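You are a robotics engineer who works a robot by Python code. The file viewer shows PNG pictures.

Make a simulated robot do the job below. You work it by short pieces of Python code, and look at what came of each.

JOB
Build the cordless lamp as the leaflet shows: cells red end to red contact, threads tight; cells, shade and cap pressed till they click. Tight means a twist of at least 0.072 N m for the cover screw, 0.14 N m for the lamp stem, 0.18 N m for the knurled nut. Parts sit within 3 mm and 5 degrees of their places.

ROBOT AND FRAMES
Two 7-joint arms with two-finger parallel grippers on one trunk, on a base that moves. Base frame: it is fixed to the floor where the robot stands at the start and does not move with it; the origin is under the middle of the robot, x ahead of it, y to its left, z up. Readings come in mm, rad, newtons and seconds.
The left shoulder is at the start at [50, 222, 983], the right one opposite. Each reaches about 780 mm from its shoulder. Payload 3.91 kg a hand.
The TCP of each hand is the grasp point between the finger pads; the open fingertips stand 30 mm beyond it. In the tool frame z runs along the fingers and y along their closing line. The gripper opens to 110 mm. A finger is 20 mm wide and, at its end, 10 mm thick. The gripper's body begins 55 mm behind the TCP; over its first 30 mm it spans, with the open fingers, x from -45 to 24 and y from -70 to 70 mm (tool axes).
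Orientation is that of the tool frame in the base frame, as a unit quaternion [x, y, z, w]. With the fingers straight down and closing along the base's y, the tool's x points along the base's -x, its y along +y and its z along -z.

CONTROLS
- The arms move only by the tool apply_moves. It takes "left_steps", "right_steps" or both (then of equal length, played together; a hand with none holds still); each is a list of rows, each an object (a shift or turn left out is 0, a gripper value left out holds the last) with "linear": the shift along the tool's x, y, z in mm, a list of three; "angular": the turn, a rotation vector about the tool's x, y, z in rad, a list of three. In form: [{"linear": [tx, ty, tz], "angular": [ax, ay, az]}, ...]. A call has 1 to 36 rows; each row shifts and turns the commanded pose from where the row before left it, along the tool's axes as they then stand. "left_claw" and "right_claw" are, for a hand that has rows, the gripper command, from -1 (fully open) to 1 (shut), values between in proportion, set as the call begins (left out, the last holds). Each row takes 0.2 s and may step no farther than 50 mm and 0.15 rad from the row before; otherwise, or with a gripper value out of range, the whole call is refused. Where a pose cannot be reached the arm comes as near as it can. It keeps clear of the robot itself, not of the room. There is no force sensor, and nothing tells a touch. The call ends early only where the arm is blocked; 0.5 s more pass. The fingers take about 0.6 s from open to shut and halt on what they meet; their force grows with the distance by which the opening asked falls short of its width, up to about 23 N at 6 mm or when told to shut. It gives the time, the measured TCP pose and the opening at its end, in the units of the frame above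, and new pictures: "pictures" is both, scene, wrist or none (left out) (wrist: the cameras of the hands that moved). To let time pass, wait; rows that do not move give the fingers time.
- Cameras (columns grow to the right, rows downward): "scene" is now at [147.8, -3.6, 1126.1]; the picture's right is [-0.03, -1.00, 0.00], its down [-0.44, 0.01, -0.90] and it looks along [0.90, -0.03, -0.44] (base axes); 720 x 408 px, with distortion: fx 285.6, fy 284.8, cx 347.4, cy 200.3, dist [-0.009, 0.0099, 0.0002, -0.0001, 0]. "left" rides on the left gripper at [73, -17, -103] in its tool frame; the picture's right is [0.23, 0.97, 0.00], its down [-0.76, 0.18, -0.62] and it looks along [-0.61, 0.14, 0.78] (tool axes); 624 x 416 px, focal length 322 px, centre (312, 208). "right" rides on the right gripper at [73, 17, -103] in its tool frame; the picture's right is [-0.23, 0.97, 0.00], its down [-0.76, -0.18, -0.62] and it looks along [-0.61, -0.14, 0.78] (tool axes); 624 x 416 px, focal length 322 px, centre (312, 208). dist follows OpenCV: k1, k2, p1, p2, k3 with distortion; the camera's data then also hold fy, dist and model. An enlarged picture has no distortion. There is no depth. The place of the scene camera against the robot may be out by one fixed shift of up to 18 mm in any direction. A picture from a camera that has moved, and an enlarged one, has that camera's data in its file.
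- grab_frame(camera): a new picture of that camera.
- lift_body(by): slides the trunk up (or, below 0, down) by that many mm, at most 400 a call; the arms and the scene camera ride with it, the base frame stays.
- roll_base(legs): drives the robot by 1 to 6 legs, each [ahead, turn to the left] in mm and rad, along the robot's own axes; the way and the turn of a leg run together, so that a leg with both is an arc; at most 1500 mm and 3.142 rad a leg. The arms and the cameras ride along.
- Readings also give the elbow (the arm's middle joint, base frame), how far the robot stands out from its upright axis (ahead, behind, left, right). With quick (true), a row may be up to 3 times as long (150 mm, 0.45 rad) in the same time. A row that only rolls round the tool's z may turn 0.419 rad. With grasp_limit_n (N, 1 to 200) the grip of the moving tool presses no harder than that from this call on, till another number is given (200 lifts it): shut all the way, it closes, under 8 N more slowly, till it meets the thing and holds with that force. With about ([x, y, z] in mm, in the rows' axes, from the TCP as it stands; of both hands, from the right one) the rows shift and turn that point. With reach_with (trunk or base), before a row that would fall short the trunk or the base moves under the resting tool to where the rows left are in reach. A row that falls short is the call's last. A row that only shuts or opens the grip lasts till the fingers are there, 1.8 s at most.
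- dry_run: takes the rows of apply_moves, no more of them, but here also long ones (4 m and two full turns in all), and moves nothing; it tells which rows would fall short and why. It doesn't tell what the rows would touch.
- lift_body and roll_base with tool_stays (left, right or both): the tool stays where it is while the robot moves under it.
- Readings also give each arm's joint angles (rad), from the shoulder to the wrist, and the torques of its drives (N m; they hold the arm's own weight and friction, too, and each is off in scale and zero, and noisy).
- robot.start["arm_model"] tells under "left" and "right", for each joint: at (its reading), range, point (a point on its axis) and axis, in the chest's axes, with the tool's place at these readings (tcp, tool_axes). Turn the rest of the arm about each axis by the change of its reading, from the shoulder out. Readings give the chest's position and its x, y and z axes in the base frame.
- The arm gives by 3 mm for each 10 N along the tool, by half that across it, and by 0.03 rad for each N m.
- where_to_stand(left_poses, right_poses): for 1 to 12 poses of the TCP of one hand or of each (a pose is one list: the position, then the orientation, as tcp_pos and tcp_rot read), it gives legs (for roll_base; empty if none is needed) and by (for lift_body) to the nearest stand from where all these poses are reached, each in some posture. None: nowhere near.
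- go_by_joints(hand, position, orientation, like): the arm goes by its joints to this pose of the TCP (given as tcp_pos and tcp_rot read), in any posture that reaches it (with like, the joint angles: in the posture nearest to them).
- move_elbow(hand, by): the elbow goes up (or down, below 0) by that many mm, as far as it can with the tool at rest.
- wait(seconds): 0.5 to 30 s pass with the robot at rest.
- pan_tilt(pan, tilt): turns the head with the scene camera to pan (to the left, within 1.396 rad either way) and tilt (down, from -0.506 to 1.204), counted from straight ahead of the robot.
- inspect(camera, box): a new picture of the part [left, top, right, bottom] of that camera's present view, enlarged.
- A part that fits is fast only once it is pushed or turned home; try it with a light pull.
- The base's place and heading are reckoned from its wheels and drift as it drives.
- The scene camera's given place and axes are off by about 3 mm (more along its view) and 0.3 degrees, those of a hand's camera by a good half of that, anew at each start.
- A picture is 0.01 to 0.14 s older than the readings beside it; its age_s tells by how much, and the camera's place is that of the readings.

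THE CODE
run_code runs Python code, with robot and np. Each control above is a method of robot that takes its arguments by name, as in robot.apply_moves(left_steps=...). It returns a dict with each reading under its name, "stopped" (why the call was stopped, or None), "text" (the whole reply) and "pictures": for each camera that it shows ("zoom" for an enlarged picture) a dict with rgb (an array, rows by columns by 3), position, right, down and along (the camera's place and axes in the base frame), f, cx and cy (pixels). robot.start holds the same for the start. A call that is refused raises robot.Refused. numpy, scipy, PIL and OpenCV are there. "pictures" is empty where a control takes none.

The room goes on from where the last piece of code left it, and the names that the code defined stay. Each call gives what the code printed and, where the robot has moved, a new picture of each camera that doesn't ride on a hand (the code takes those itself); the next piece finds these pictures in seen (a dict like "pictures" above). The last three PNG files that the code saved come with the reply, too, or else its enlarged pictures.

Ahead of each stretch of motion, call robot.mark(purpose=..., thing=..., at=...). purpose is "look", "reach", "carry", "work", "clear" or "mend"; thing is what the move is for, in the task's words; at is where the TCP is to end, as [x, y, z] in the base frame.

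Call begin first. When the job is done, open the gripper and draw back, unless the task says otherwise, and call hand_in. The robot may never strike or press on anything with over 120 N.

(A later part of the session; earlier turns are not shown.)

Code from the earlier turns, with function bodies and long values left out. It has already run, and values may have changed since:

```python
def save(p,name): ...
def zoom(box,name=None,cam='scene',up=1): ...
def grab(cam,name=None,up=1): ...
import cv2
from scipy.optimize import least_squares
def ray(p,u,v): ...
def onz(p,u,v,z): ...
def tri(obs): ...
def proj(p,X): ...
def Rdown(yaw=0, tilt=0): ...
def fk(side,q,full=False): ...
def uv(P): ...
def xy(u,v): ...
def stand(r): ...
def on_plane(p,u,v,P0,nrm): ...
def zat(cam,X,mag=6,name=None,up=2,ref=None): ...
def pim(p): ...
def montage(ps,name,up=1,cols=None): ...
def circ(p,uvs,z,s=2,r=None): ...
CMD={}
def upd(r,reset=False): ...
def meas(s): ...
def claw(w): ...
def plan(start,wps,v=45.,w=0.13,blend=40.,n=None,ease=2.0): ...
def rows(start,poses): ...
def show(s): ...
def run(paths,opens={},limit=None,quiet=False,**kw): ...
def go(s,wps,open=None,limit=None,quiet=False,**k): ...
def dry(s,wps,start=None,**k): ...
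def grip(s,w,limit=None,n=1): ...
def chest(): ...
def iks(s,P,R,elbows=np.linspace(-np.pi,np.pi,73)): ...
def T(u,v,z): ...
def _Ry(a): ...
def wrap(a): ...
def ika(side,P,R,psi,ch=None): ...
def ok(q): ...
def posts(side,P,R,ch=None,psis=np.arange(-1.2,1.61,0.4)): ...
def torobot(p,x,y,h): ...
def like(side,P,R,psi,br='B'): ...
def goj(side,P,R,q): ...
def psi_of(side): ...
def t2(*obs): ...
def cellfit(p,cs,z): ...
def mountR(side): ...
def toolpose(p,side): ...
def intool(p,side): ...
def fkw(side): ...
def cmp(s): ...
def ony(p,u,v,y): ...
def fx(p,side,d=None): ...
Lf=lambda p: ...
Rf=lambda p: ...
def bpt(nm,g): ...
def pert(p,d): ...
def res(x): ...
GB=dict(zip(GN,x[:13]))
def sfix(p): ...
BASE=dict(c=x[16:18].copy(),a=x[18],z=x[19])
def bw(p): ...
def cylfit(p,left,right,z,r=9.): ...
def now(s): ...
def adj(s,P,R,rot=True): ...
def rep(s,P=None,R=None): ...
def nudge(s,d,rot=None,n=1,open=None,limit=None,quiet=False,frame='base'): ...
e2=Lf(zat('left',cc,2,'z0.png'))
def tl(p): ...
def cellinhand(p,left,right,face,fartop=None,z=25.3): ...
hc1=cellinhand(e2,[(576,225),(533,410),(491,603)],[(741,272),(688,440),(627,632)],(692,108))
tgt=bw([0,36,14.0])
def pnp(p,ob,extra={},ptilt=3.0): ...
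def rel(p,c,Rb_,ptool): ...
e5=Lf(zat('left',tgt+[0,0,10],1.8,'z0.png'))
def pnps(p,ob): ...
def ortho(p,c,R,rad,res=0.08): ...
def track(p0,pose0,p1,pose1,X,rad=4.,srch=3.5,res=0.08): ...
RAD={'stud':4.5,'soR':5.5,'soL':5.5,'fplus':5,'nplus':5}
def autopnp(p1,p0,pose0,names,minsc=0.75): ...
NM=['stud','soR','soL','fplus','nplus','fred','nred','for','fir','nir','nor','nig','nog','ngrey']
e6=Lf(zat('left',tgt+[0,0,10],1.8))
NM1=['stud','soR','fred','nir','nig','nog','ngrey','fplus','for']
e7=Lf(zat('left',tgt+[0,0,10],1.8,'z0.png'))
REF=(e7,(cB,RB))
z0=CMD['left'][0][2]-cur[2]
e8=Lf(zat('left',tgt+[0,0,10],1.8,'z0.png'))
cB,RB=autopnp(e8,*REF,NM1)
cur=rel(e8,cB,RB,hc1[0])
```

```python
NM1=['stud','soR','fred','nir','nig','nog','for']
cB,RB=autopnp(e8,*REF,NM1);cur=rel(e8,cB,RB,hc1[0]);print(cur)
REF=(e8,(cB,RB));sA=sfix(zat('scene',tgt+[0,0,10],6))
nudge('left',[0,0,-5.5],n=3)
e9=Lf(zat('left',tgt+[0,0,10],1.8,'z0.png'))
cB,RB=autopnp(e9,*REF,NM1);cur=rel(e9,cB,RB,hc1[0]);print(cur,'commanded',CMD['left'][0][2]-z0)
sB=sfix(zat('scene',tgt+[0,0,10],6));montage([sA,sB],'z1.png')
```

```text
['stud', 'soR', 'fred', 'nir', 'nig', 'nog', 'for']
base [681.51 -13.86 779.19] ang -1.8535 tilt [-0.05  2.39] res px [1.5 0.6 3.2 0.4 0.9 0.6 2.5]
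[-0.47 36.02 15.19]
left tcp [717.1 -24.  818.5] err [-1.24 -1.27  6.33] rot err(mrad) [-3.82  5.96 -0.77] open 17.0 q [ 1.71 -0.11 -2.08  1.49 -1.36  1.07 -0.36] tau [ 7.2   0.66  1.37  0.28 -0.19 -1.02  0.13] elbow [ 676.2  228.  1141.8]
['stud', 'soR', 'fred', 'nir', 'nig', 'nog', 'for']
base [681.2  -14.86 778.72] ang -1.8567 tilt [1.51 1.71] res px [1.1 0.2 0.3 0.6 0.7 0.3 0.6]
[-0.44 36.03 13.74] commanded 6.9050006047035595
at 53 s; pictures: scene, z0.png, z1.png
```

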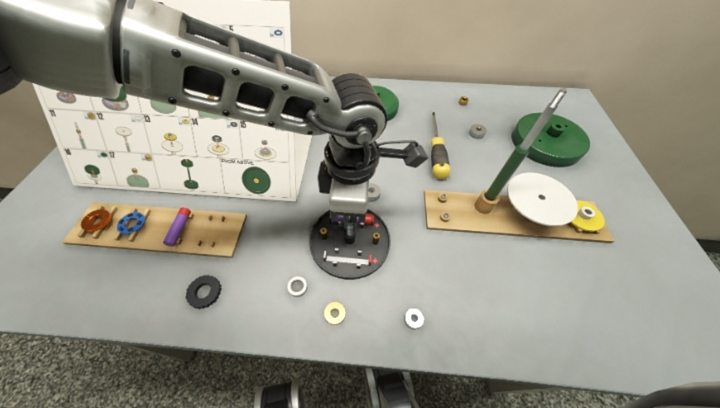

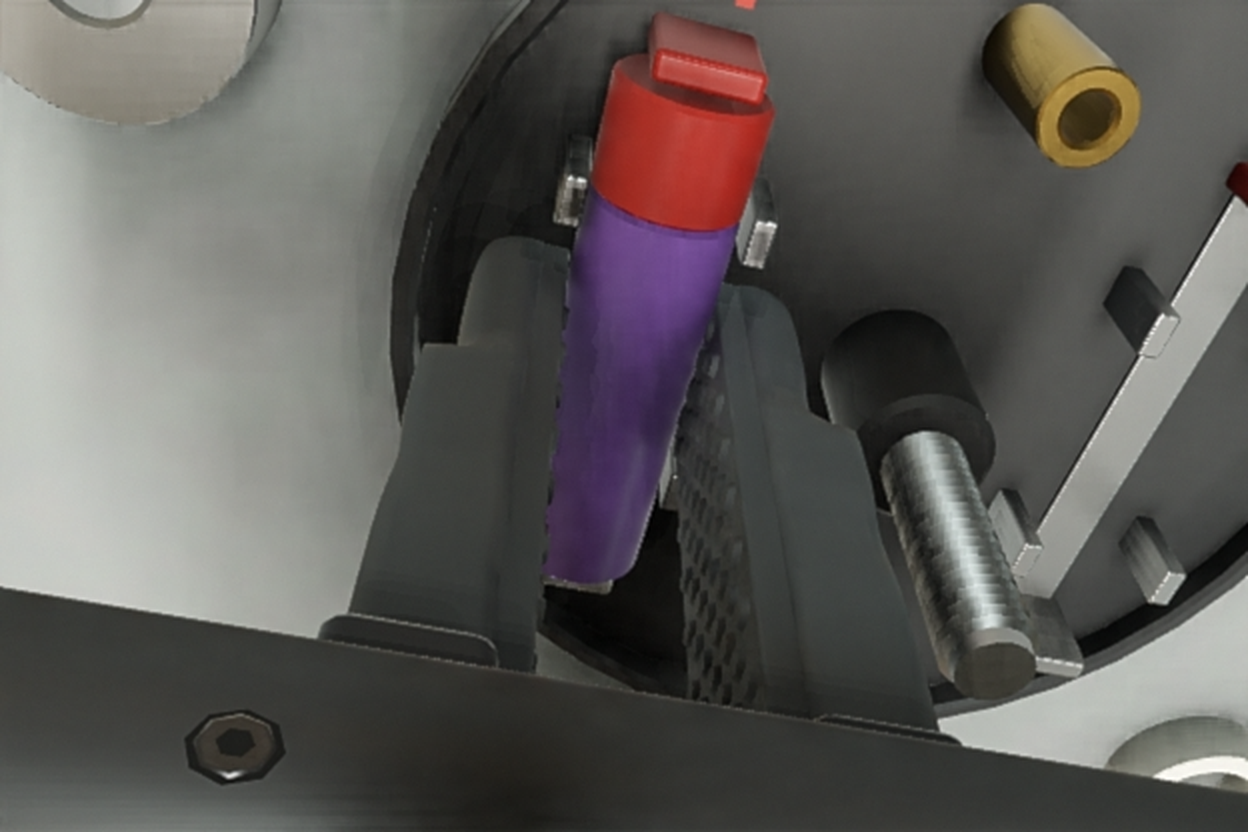

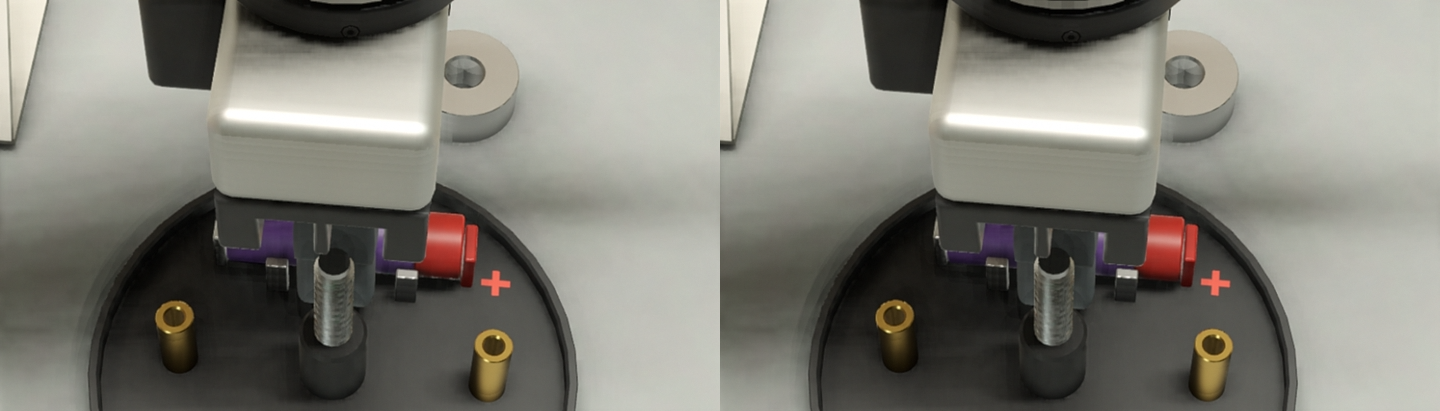

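```python
REF=(e9,(cB,RB))
nudge('left',[0,0,10.0],n=3)
e10=Lf(zat('left',tgt+[0,0,10],1.8,'z0.png'))
cB,RB=autopnp(e10,*REF,NM1);cur=rel(e10,cB,RB,hc1[0]);print(cur,'commanded',CMD['left'][0][2]-z0)
sB=sfix(zat('scene',tgt+[0,0,10],6));montage([sA,sB],'z1.png')
```

```text
left tcp [716.7 -23.3 820.7] err [-1.64 -0.57 -1.47] rot err(mrad) [-3.43  8.76 -0.77] open 17.0 q [ 1.72 -0.1  -2.07  1.49 -1.35  1.07 -0.36] tau [11.35  1.86  4.8  -0.03 -0.07 -0.18  0.1 ] elbow [ 675.4  228.5 1145.2]
['stud', 'soR', 'fred', 'nir', 'nig', 'nog', 'for']
base [681.68 -14.84 780.32] ang -1.849 tilt [-1.39 -9.61] res px [3.5 2.2 2.6 2.4 3.8 4.7 0.7]
[-0.29 36.23 14.58] commanded 16.90500060470356
at 54 s; pictures: scene, z0.png, z1.png
```

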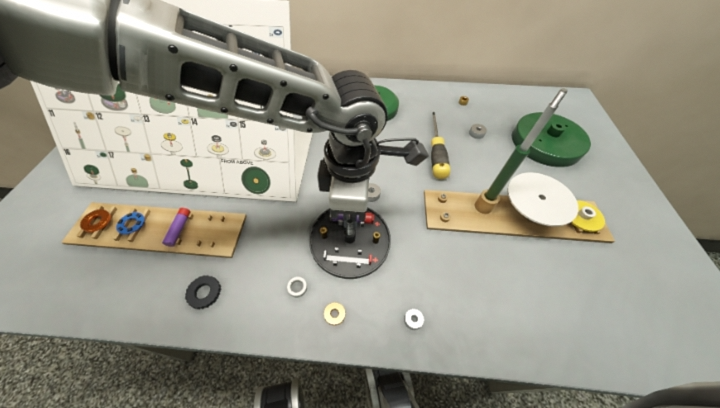

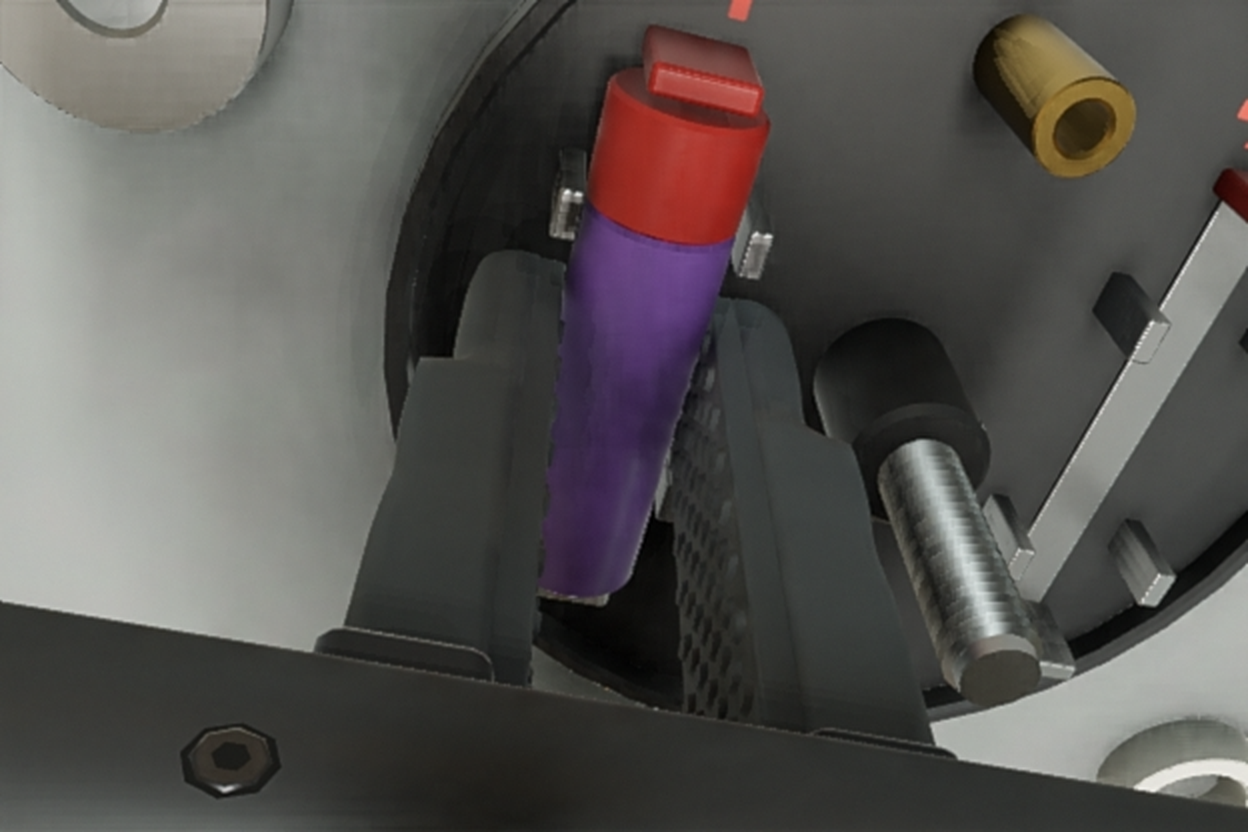

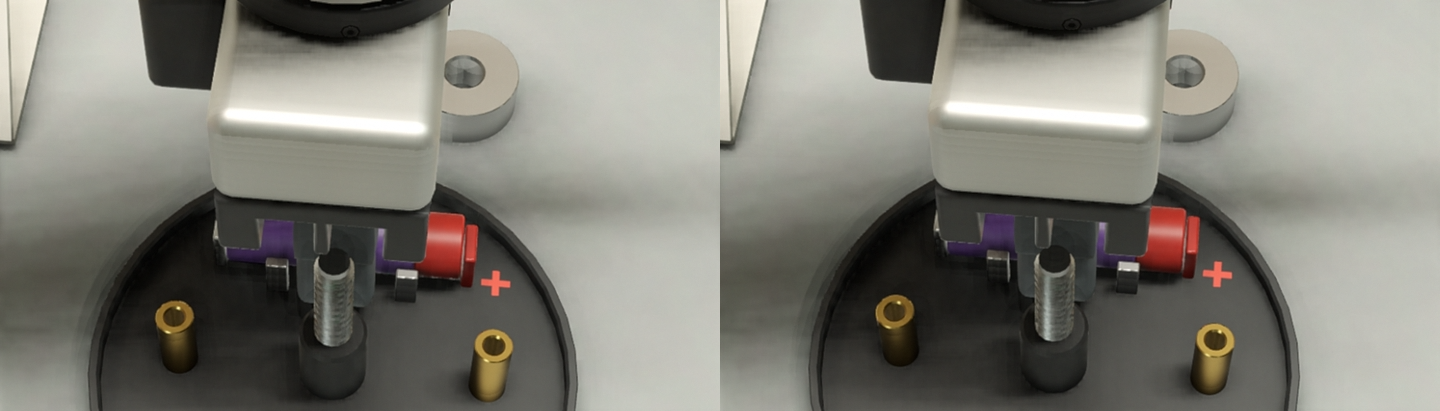

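```python
robot.mark(purpose='clear',thing='first cell',at=[float(v) for v in tgt+[0,0,90]])
nudge('left',[0,0,-3.0],quiet=True)
grip('left',25)
c2p=np.array([749.0,260.3,795]);R2c=Rdown(-0.266+np.pi)
robot.mark(purpose='reach',thing='second cell',at=[float(v) for v in c2p+[0,0,25]])
P,R=CMD['left']
wp=[(P+[0,0,80],R),(c2p+[0,0,105],R2c),(c2p+[0,0,60],R2c)]
ps=plan(CMD['left'],wp,blend=35,w=0.14)
r=run({'left':ps},{'left':None})
rep('left',wp[-1][0],R2c)
g1=Lf(zat('left',c2p,2.2,'z0.png'))
s6=sfix(zat('scene',np.r_[BASE['c'],795],5,'z1.png'))
```

```text
left tcp [716.7 -22.4 818.3] err [-1.64  0.33 -0.87] rot err(mrad) [-2.22  7.17 -0.77] open 24.7 q [ 1.72 -0.11 -2.08  1.49 -1.36  1.07 -0.36] tau [10.54  1.71  4.31 -0.11 -0.05 -0.12  0.05] elbow [ 675.5  228.3 1142.9]
left tcp [747.2 260.3 852.2] err [-1.8  0.  -2.8] rot err(mrad) [-1.72  2.25 -4.79] open 24.7 q [ 1.87  0.78 -2.19  1.91 -1.49  1.12  0.76] tau [ 9.36 -0.12  4.44  0.23 -0.15 -0.18  0.08] elbow [ 594.   472.8 1165.4]
left cam pose [745.76 260.4  852.63] tilt(mrad) [-0.48 -1.62] miss [-3.24  0.1  -2.37] [-1.62  0.48 -2.44]
at 59 s; pictures: scene, z0.png, z1.png
```

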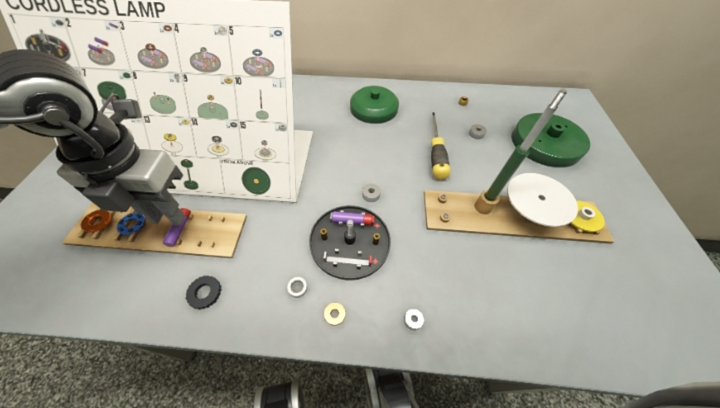

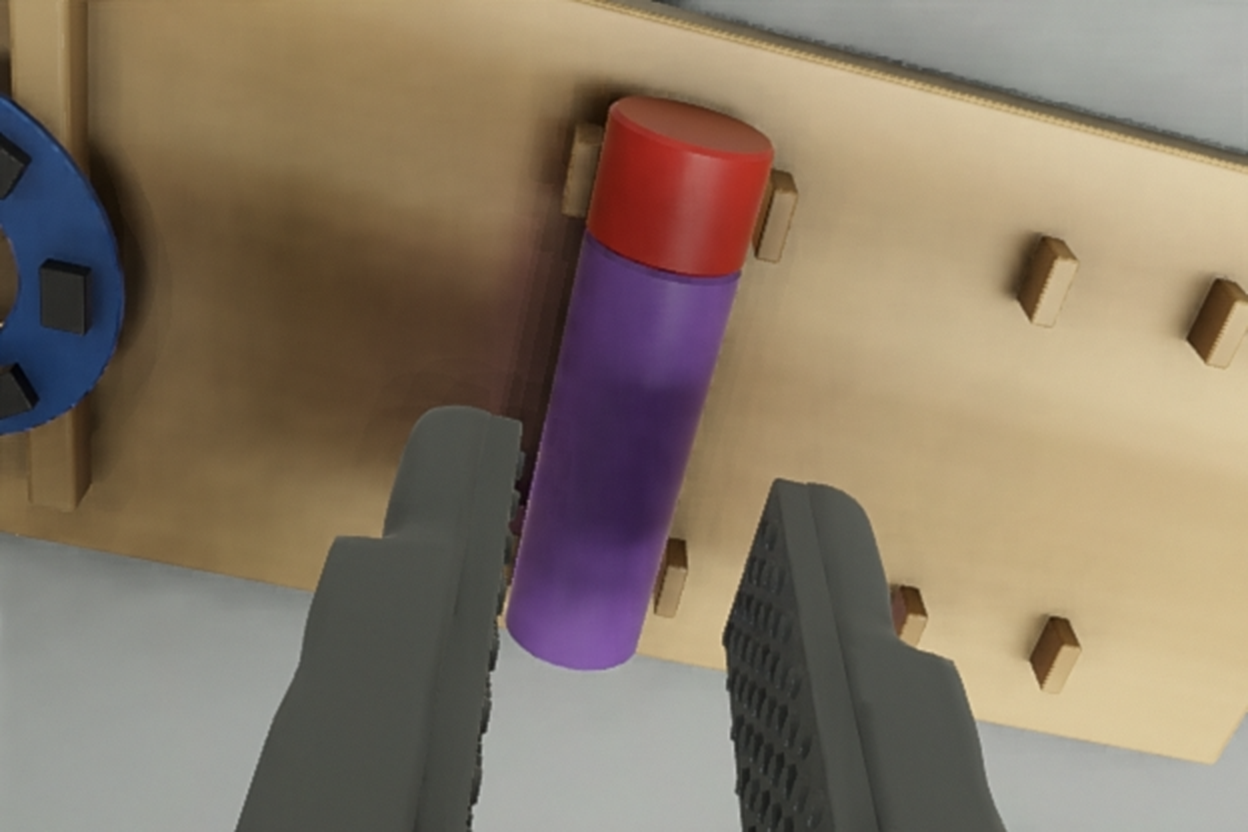

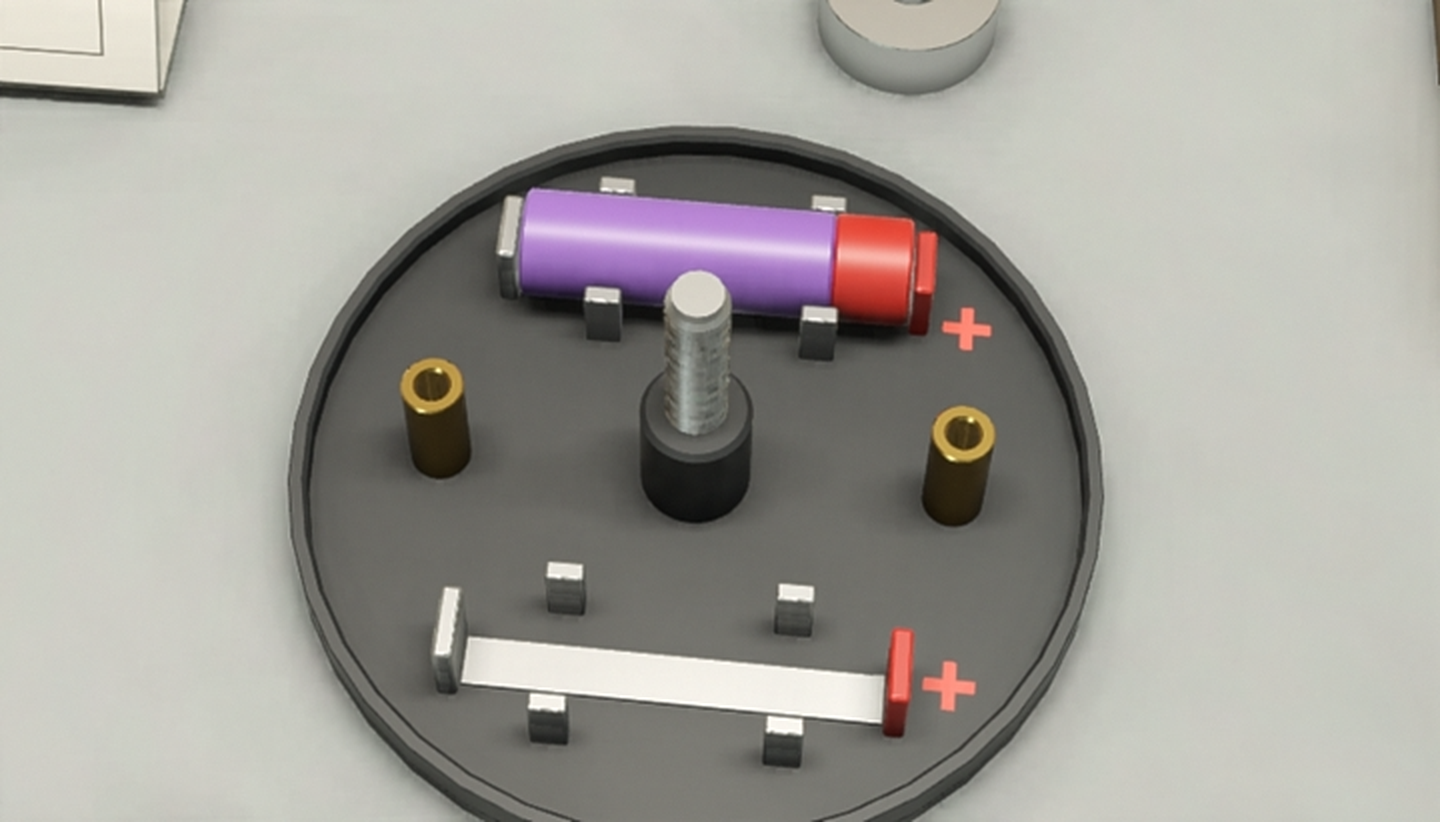

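```python
P0,an,rr=cylfit(g1,[(584,238),(546,415),(507,620)],[(739,282),(690,460),(637,650)],795);print(P0,wrap(an+np.pi),rr)
e0=onz(g1,692/2,126/2,795);a_=np.array([np.cos(an),np.sin(an),0]);cc=P0+a_*((e0-P0)@a_+32.5);print(cc,proj(g1,cc+32.5*a_+[0,0,9])*2)
P,R=g1['tool'];d=np.r_[cc[:2],820.3]-P;print(d)
yaw=wrap(an-np.arctan2(*(-R.apply([1,0,0]))[1::-1]));print(yaw)
nudge('left',d,rot=[0,0,yaw],n=3)
g2=Lf(zat('left',cc,2.2,'z0.png'));print(g2['tool'][0])
cS,RS=pnp(s6,{'stud':(698,293),'soL':(432,385),'soR':(964,434),'fplus':(967,329),'nplus':(949,686),'nred':(901,666),'ngrey':(447,624),'nig':(565,570),'nir':(796,592),'nog':(547,702),'nor':(784,726)})
SREF=(s6,(cS,RS))
```

```text
[741.47 262.21 795.  ] -0.26059811807791533 8.99857063037015
[747.35 260.64 795.  ] [570.29 671.61]
[  1.6    0.23 -32.33]
0.007844487977070713
left tcp [748.3 260.5 821.9] err [-2.3  -0.03 -0.77] rot err(mrad) [-1.73  2.24 -2.72] open 24.7 q [ 1.77  0.76 -2.18  1.87 -1.56  1.08  0.78] tau [ 9.66 -0.55  4.3   0.45 -0.16 -0.19  0.11] elbow [ 604.2  468.7 1148.7]
[748.53 260.35 821.74]
base [681.21 -14.93 779.43] ang -1.8514 tilt [0.86 0.23] res px [0.3 0.7 0.7 0.9 0.7 1.3 2.9 1.2 1.  1.4 0.5]
at 60 s; pictures: scene, z0.png
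```

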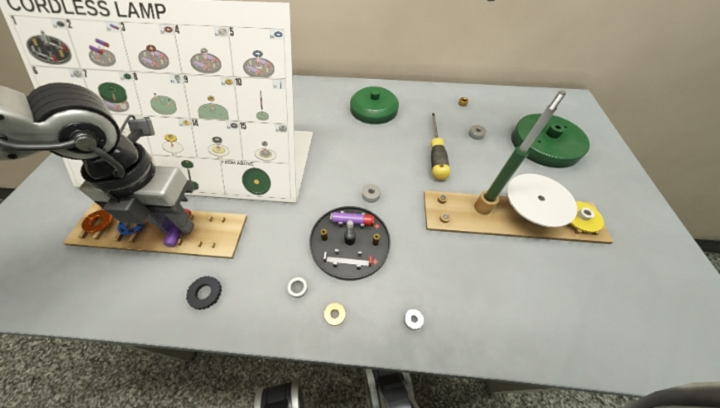

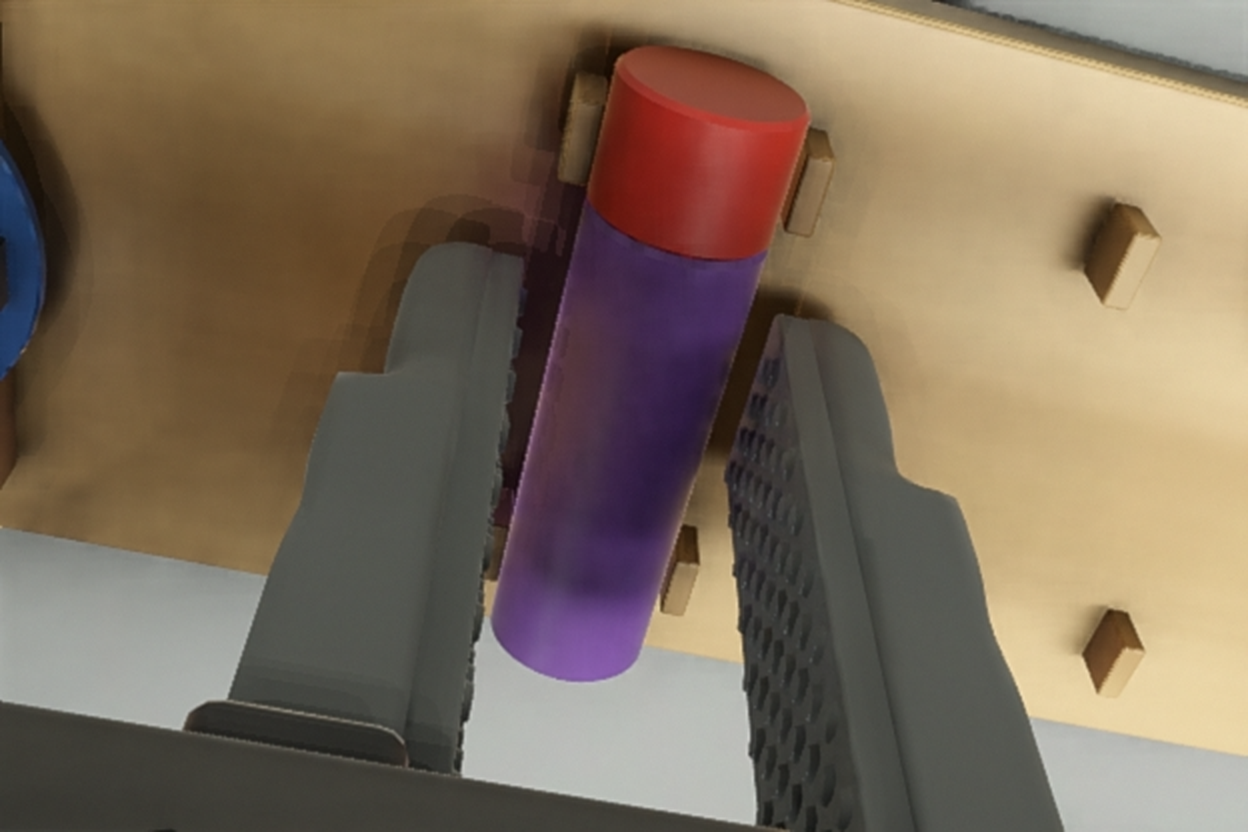

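```python
def cellfit3(p,left,right,face,far,z0=25.5):
    q=tl(p)
    def rs(k):
        c=k[:3];a=np.array([np.cos(k[3]),np.sin(k[3]),0]);o=[]
        for u,v in left+right:
            oo,d=ray(q,u/2,v/2);m=np.cross(d,a);m/=np.linalg.norm(m);o.append(abs((oo-c)@m)-k[4])
        o+=list((proj(q,c+32.5*a)*2-face)/10)
        for u,v in far: o.append(np.linalg.norm(on_plane(q,u/2,v/2,c-32.5*a,a)-(c-32.5*a))-k[4]+0.2)
        return o
    f=least_squares(rs,[0,0,z0,0,9]);print('cell in tool',f.x,np.abs(f.fun).max());return f.x[:3],f.x[3]
print('first:');cellfit3(e2,[(576,225),(533,410),(491,603)],[(741,272),(688,440),(627,632)],(692,108),[(572,660),(530,652),(605,655)])
hc2=cellfit3(g2,[(584,210),(540,400),(493,620)],[(765,258),(706,445),(640,655)],(712,86),[(580,681),(530,668),(618,673)])
grip('left',0)
BASE.update(c=cS[:2].copy(),a=-1.8514)
Rcell=Rdown(BASE['a']+np.pi);tgt=bw([0,-36,14.0])
robot.mark(purpose='carry',thing='second cell',at=[float(v) for v in tgt+[0,0,25]])
P=CMD['left'][0];Pt=np.r_[tgt[:2],0]-np.r_[Rcell.apply(hc2[0])[:2],0]+[1.2,-0.3,0]
wp=[(P+[0,0,70],CMD['left'][1]),(Pt+[0,0,895],Rcell),(Pt+[0,0,841],Rcell)]
r=go('left',wp,blend=45,w=0.14)
g3=Lf(zat('left',tgt+[0,0,10],1.7,'z0.png'))
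s5=sfix(zat('scene',tgt+[0,0,10],6,'z1.png'))
```

```text
first:
cell in tool [ 0.88  0.13 25.72 -0.    8.93] 0.2449559059499961
cell in tool [-1.27  0.19 27.12 -0.    8.99] 0.17819803332535783
left tcp [748.3 260.4 821.6] err [-2.3  -0.13 -1.07] rot err(mrad) [-1.73  2.24 -2.72] open 16.8 q [ 1.77  0.76 -2.18  1.87 -1.56  1.08  0.78] tau [10.34  0.31  4.45  0.62 -0.1  -0.13  0.07] elbow [ 604.2  468.7 1148.7]
left tcp [646.6  -7.1 840.1] err [-1.05 -0.57 -0.9 ] rot err(mrad) [-4.4  -0.81  2.41] open 16.8 q [ 1.7  -0.01 -1.95  1.82 -1.53  1.17 -0.08] tau [ 9.81  1.52  4.98  0.61 -0.04 -0.09  0.08] elbow [ 681.   258.9 1142. ]
at 64 s; pictures: scene, z0.png, z1.png
```

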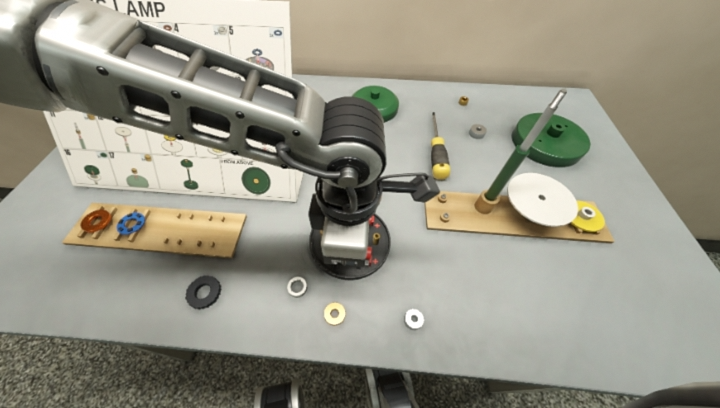

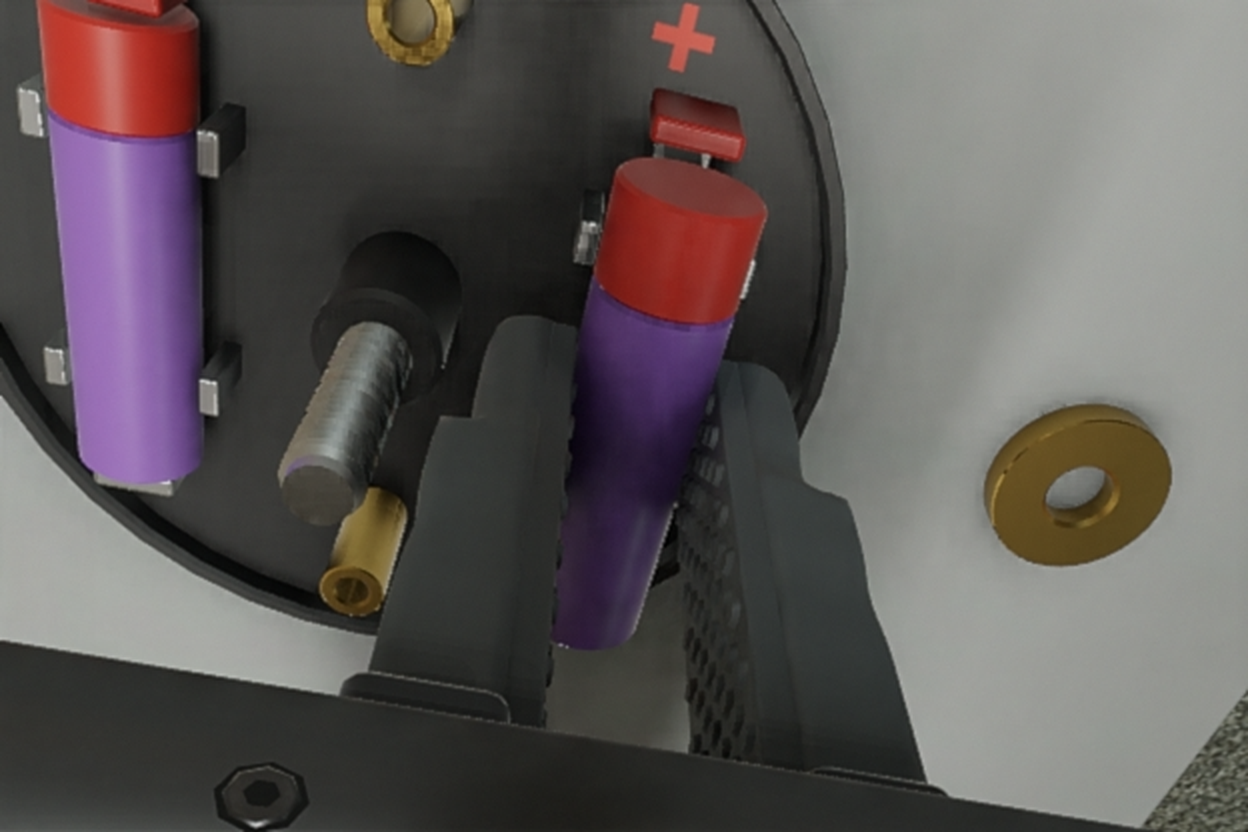

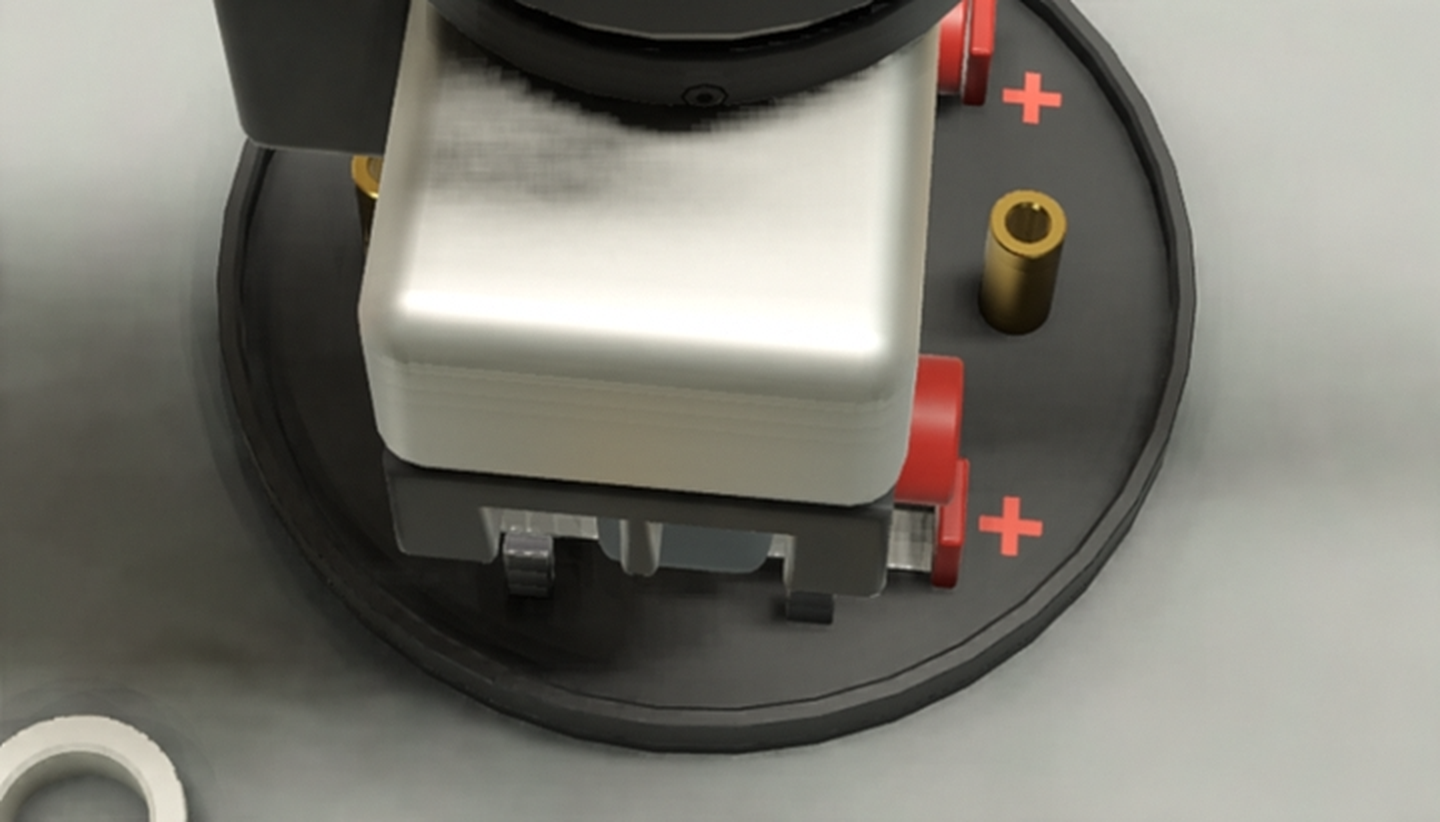

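```python
cB,RB=pnp(g3,{'stud':(321,493),'soL':(351,590),'soR':(411,22),'nplus':(684,38),'nred':(696,140),'nir':(586,243),'for':(30,113),'fir':(208,154),'fog':(55,366),'fig':(209,397)})
print('face',onz(tl(g3),691/2,188/2,hc2[0][2]))
hp=hc2[0]*[1,0,1]
for s_ in(32.5,0,-32.5): print(rel(g3,cB,RB,hp+[s_,0,0]))
cur=rel(g3,cB,RB,hp);REF=(g3,(cB,RB));NM2=['stud','soL','nplus','nred','nir','for','fir','fog','fig']
nudge('left',RB.apply(np.array([0,-36,29.0])-cur))
g4=Lf(zat('left',tgt+[0,0,10],1.7))
cB,RB=autopnp(g4,*REF,NM2);cur=rel(g4,cB,RB,hp);print(cur)
s5=sfix(zat('scene',tgt+[0,0,10],6));montage([g4,s5],'z1.png')
```

```text
base [680.27 -14.73 777.35] ang -1.853 tilt [-1.31 -1.07] res px [0.9 1.4 2.2 1.8 1.2 0.6 0.8 0.9 0.3 0.9]
face [31.17 -0.02 27.12]
[ 33.33 -34.79  34.59]
[  0.83 -34.87  34.45]
[-31.67 -34.94  34.3 ]
left tcp [646.7  -5.2 834.4] err [-0.1   0.23 -1.15] rot err(mrad) [-5.6   0.79  4.01] open 16.8 q [ 1.69 -0.01 -1.96  1.82 -1.55  1.16 -0.07] tau [ 9.53  1.73  4.96  0.75 -0.13 -0.18  0.06] elbow [ 679.2  260.  1138.8]
['stud', 'soL', 'nred', 'nir', 'fir', 'fog', 'fig']
base [681.07 -14.3  777.77] ang -1.8533 tilt [-0.39 -2.16] res px [1.2 0.2 0.1 0.3 1.  0.2 0.4]
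[ -0.06 -36.09  28.7 ]
at 65 s; pictures: scene, z1.png
```

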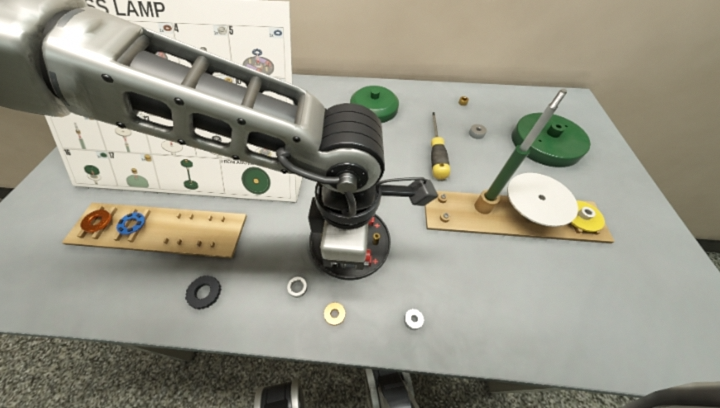

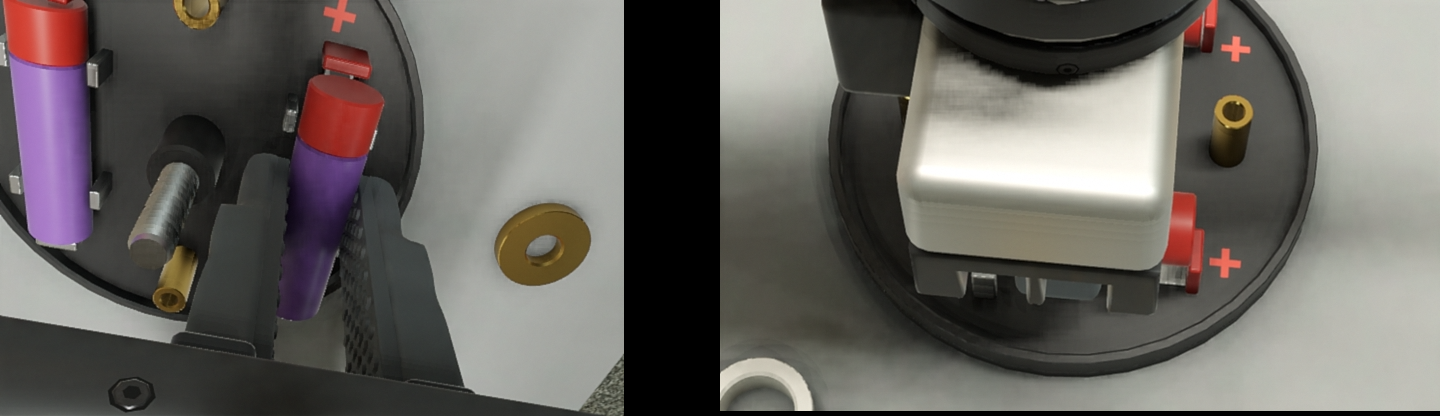

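```python
robot.mark(purpose='work',thing='second cell',at=[float(v) for v in tgt+[0,0,27]])
REF=(g4,(cB,RB));z0=CMD['left'][0][2]-cur[2];NM2=['stud','soL','nred','nir','fir','fog','fig']
nudge('left',RB.apply([-0.25,0.2,-8]),n=2)
g5=Lf(zat('left',tgt+[0,0,10],1.7))
cB,RB=autopnp(g5,*REF,NM2);cur=rel(g5,cB,RB,hp);print(cur,'commanded',CMD['left'][0][2]-z0)
if cur[2]<22.5 and abs(cur[0])<0.8:
    REF=(g5,(cB,RB))
    nudge('left',RB.apply([-cur[0]*0.5,-36-cur[1],7-(CMD['left'][0][2]-z0)]),n=5)
    g6=Lf(zat('left',tgt+[0,0,10],1.7,'z0.png'))
    cB,RB=autopnp(g6,*REF,NM2);cur=rel(g6,cB,RB,hp);print(cur,'commanded',CMD['left'][0][2]-z0)
```

```text
left tcp [645.7  -6.4 826.7] err [-1.38 -1.15 -0.85] rot err(mrad) [-4.4  -0.81  4.01] open 16.8 q [ 1.68 -0.01 -1.98  1.81 -1.56  1.15 -0.07] tau [ 9.28  0.87  4.57  0.32 -0.14 -0.2   0.06] elbow [ 679.6  258.4 1132.2]
['stud', 'soL', 'nred', 'nir', 'fir', 'fog', 'fig']
base [680.61 -14.5  778.8 ] ang -1.8565 tilt [0.42 0.17] res px [1.3 1.2 5.6 4.7 1.4 1.5 0.4]
[ -0.49 -35.7   20.77] commanded 20.70546075769505
left tcp [645.1  -4.8 817.8] err [-1.62  0.59  3.96] rot err(mrad) [-1.6  -1.2   4.01] open 16.8 q [ 1.66 -0.02 -1.99  1.8  -1.58  1.14 -0.07] tau [ 6.47  0.46  1.57  0.39 -0.27 -0.65  0.04] elbow [ 679.2  256.3 1127.8]
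['stud', 'soL', 'nred', 'fir', 'fig']
base [679.86 -14.36 778.59] ang -1.8498 tilt [-0.17 -1.28] res px [0.6 0.5 0.3 0.2 0.2]
[ -0.89 -36.03  12.18] commanded 6.999998529349909
at 67 s; pictures: scene, z0.png
```

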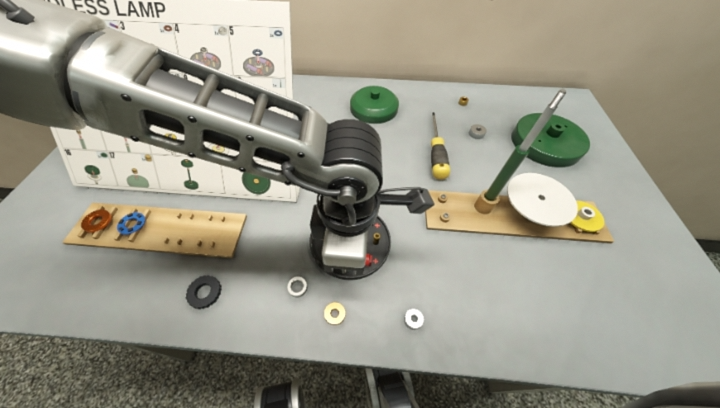

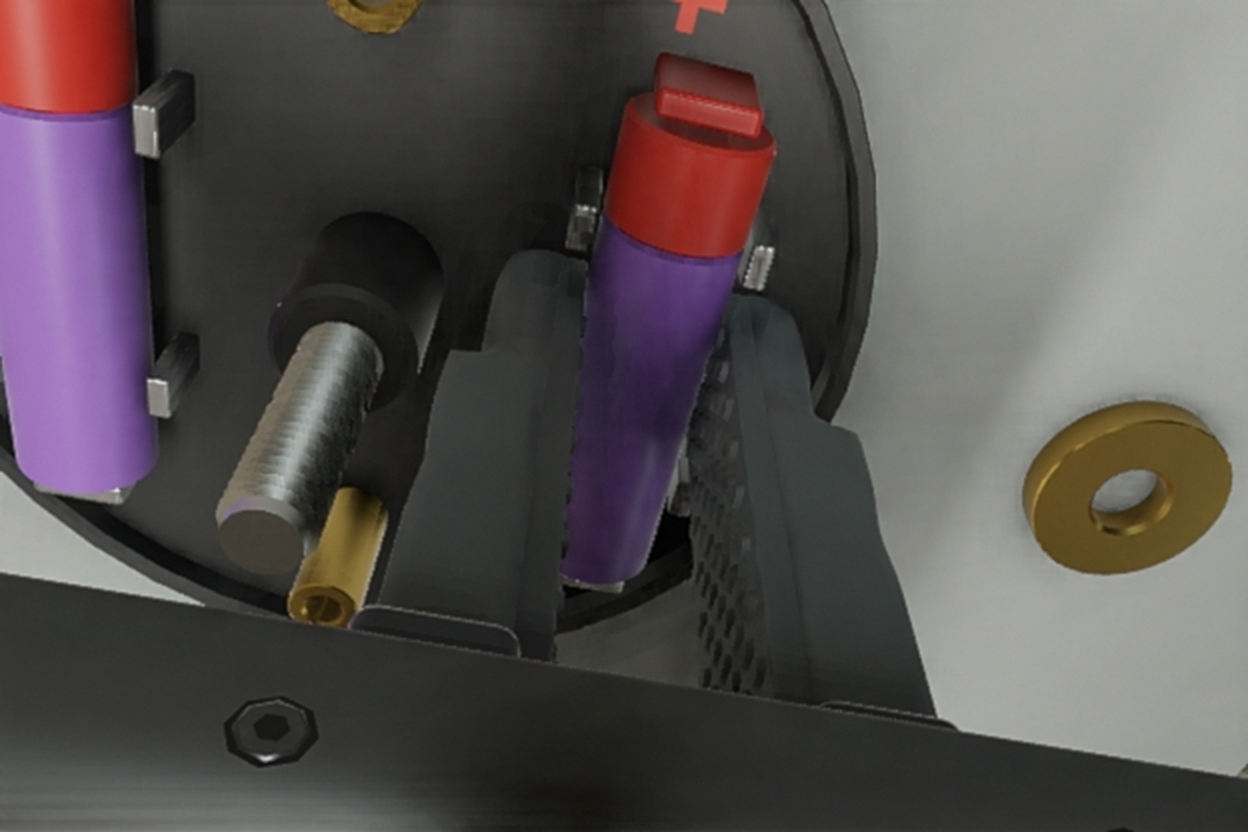

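```python
REF=(g6,(cB,RB));sA=sfix(zat('scene',tgt+[0,0,10],6))
nudge('left',[0,0,8.7],n=3)
g7=Lf(zat('left',tgt+[0,0,10],1.7))
cB,RB=autopnp(g7,*REF,NM2);cur=rel(g7,cB,RB,hp);print(cur,'commanded',CMD['left'][0][2]-z0)
sB=sfix(zat('scene',tgt+[0,0,10],6));montage([sA,sB,g6,g7],'z1.png',cols=2)
```

```text
left tcp [645.1  -5.3 821.3] err [-1.62  0.09 -1.24] rot err(mrad) [-4.    1.99  1.21] open 16.8 q [ 1.66 -0.01 -1.98  1.8  -1.57  1.14 -0.07] tau [10.21  0.63  5.54  0.54  0.04 -0.05  0.1 ] elbow [ 683.3  258.1 1131.8]
['stud', 'soL', 'nred', 'nir', 'fir', 'fig']
base [680.9  -15.97 780.59] ang -1.8541 tilt [ 1.36 10.57] res px [4.8 1.3 0.9 2.2 1.6 2.3]
[ -0.72 -36.23  12.96] commanded 15.699998529349955
at 68 s; pictures: scene, z1.png
```

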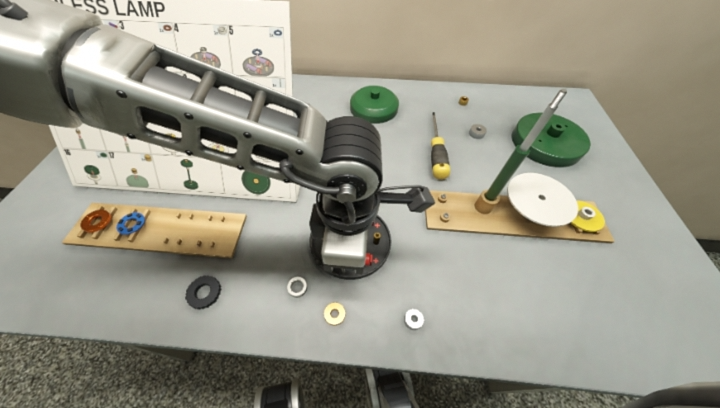

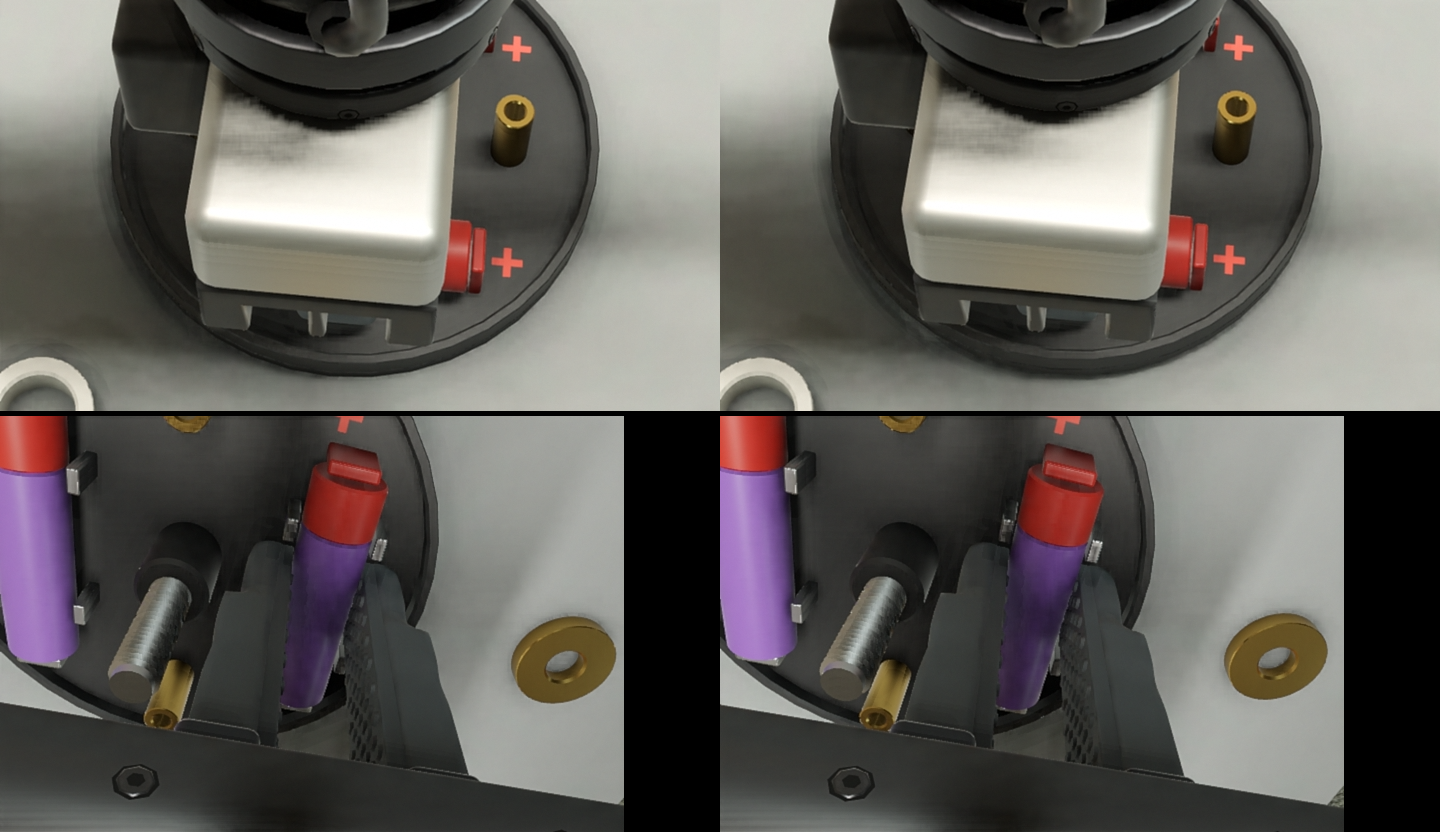

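```python
robot.mark(purpose='clear',thing='second cell',at=[float(v) for v in tgt+[0,0,90]])
nudge('left',[0,0,-3.0],quiet=True)
grip('left',25)
s7=sfix(zat('scene',T(163,572,795),6,'z1.png'))
```

```text
left tcp [644.3  -5.4 819.4] err [-2.42 -0.01 -0.14] rot err(mrad) [-2.8   0.4  -0.39] open 24.5 q [ 1.66 -0.02 -1.99  1.81 -1.58  1.14 -0.07] tau [ 9.5   1.65  4.63  0.69 -0.08 -0.14  0.03] elbow [ 678.4  255.3 1128.3]
at 69 s; pictures: scene, z1.png
```

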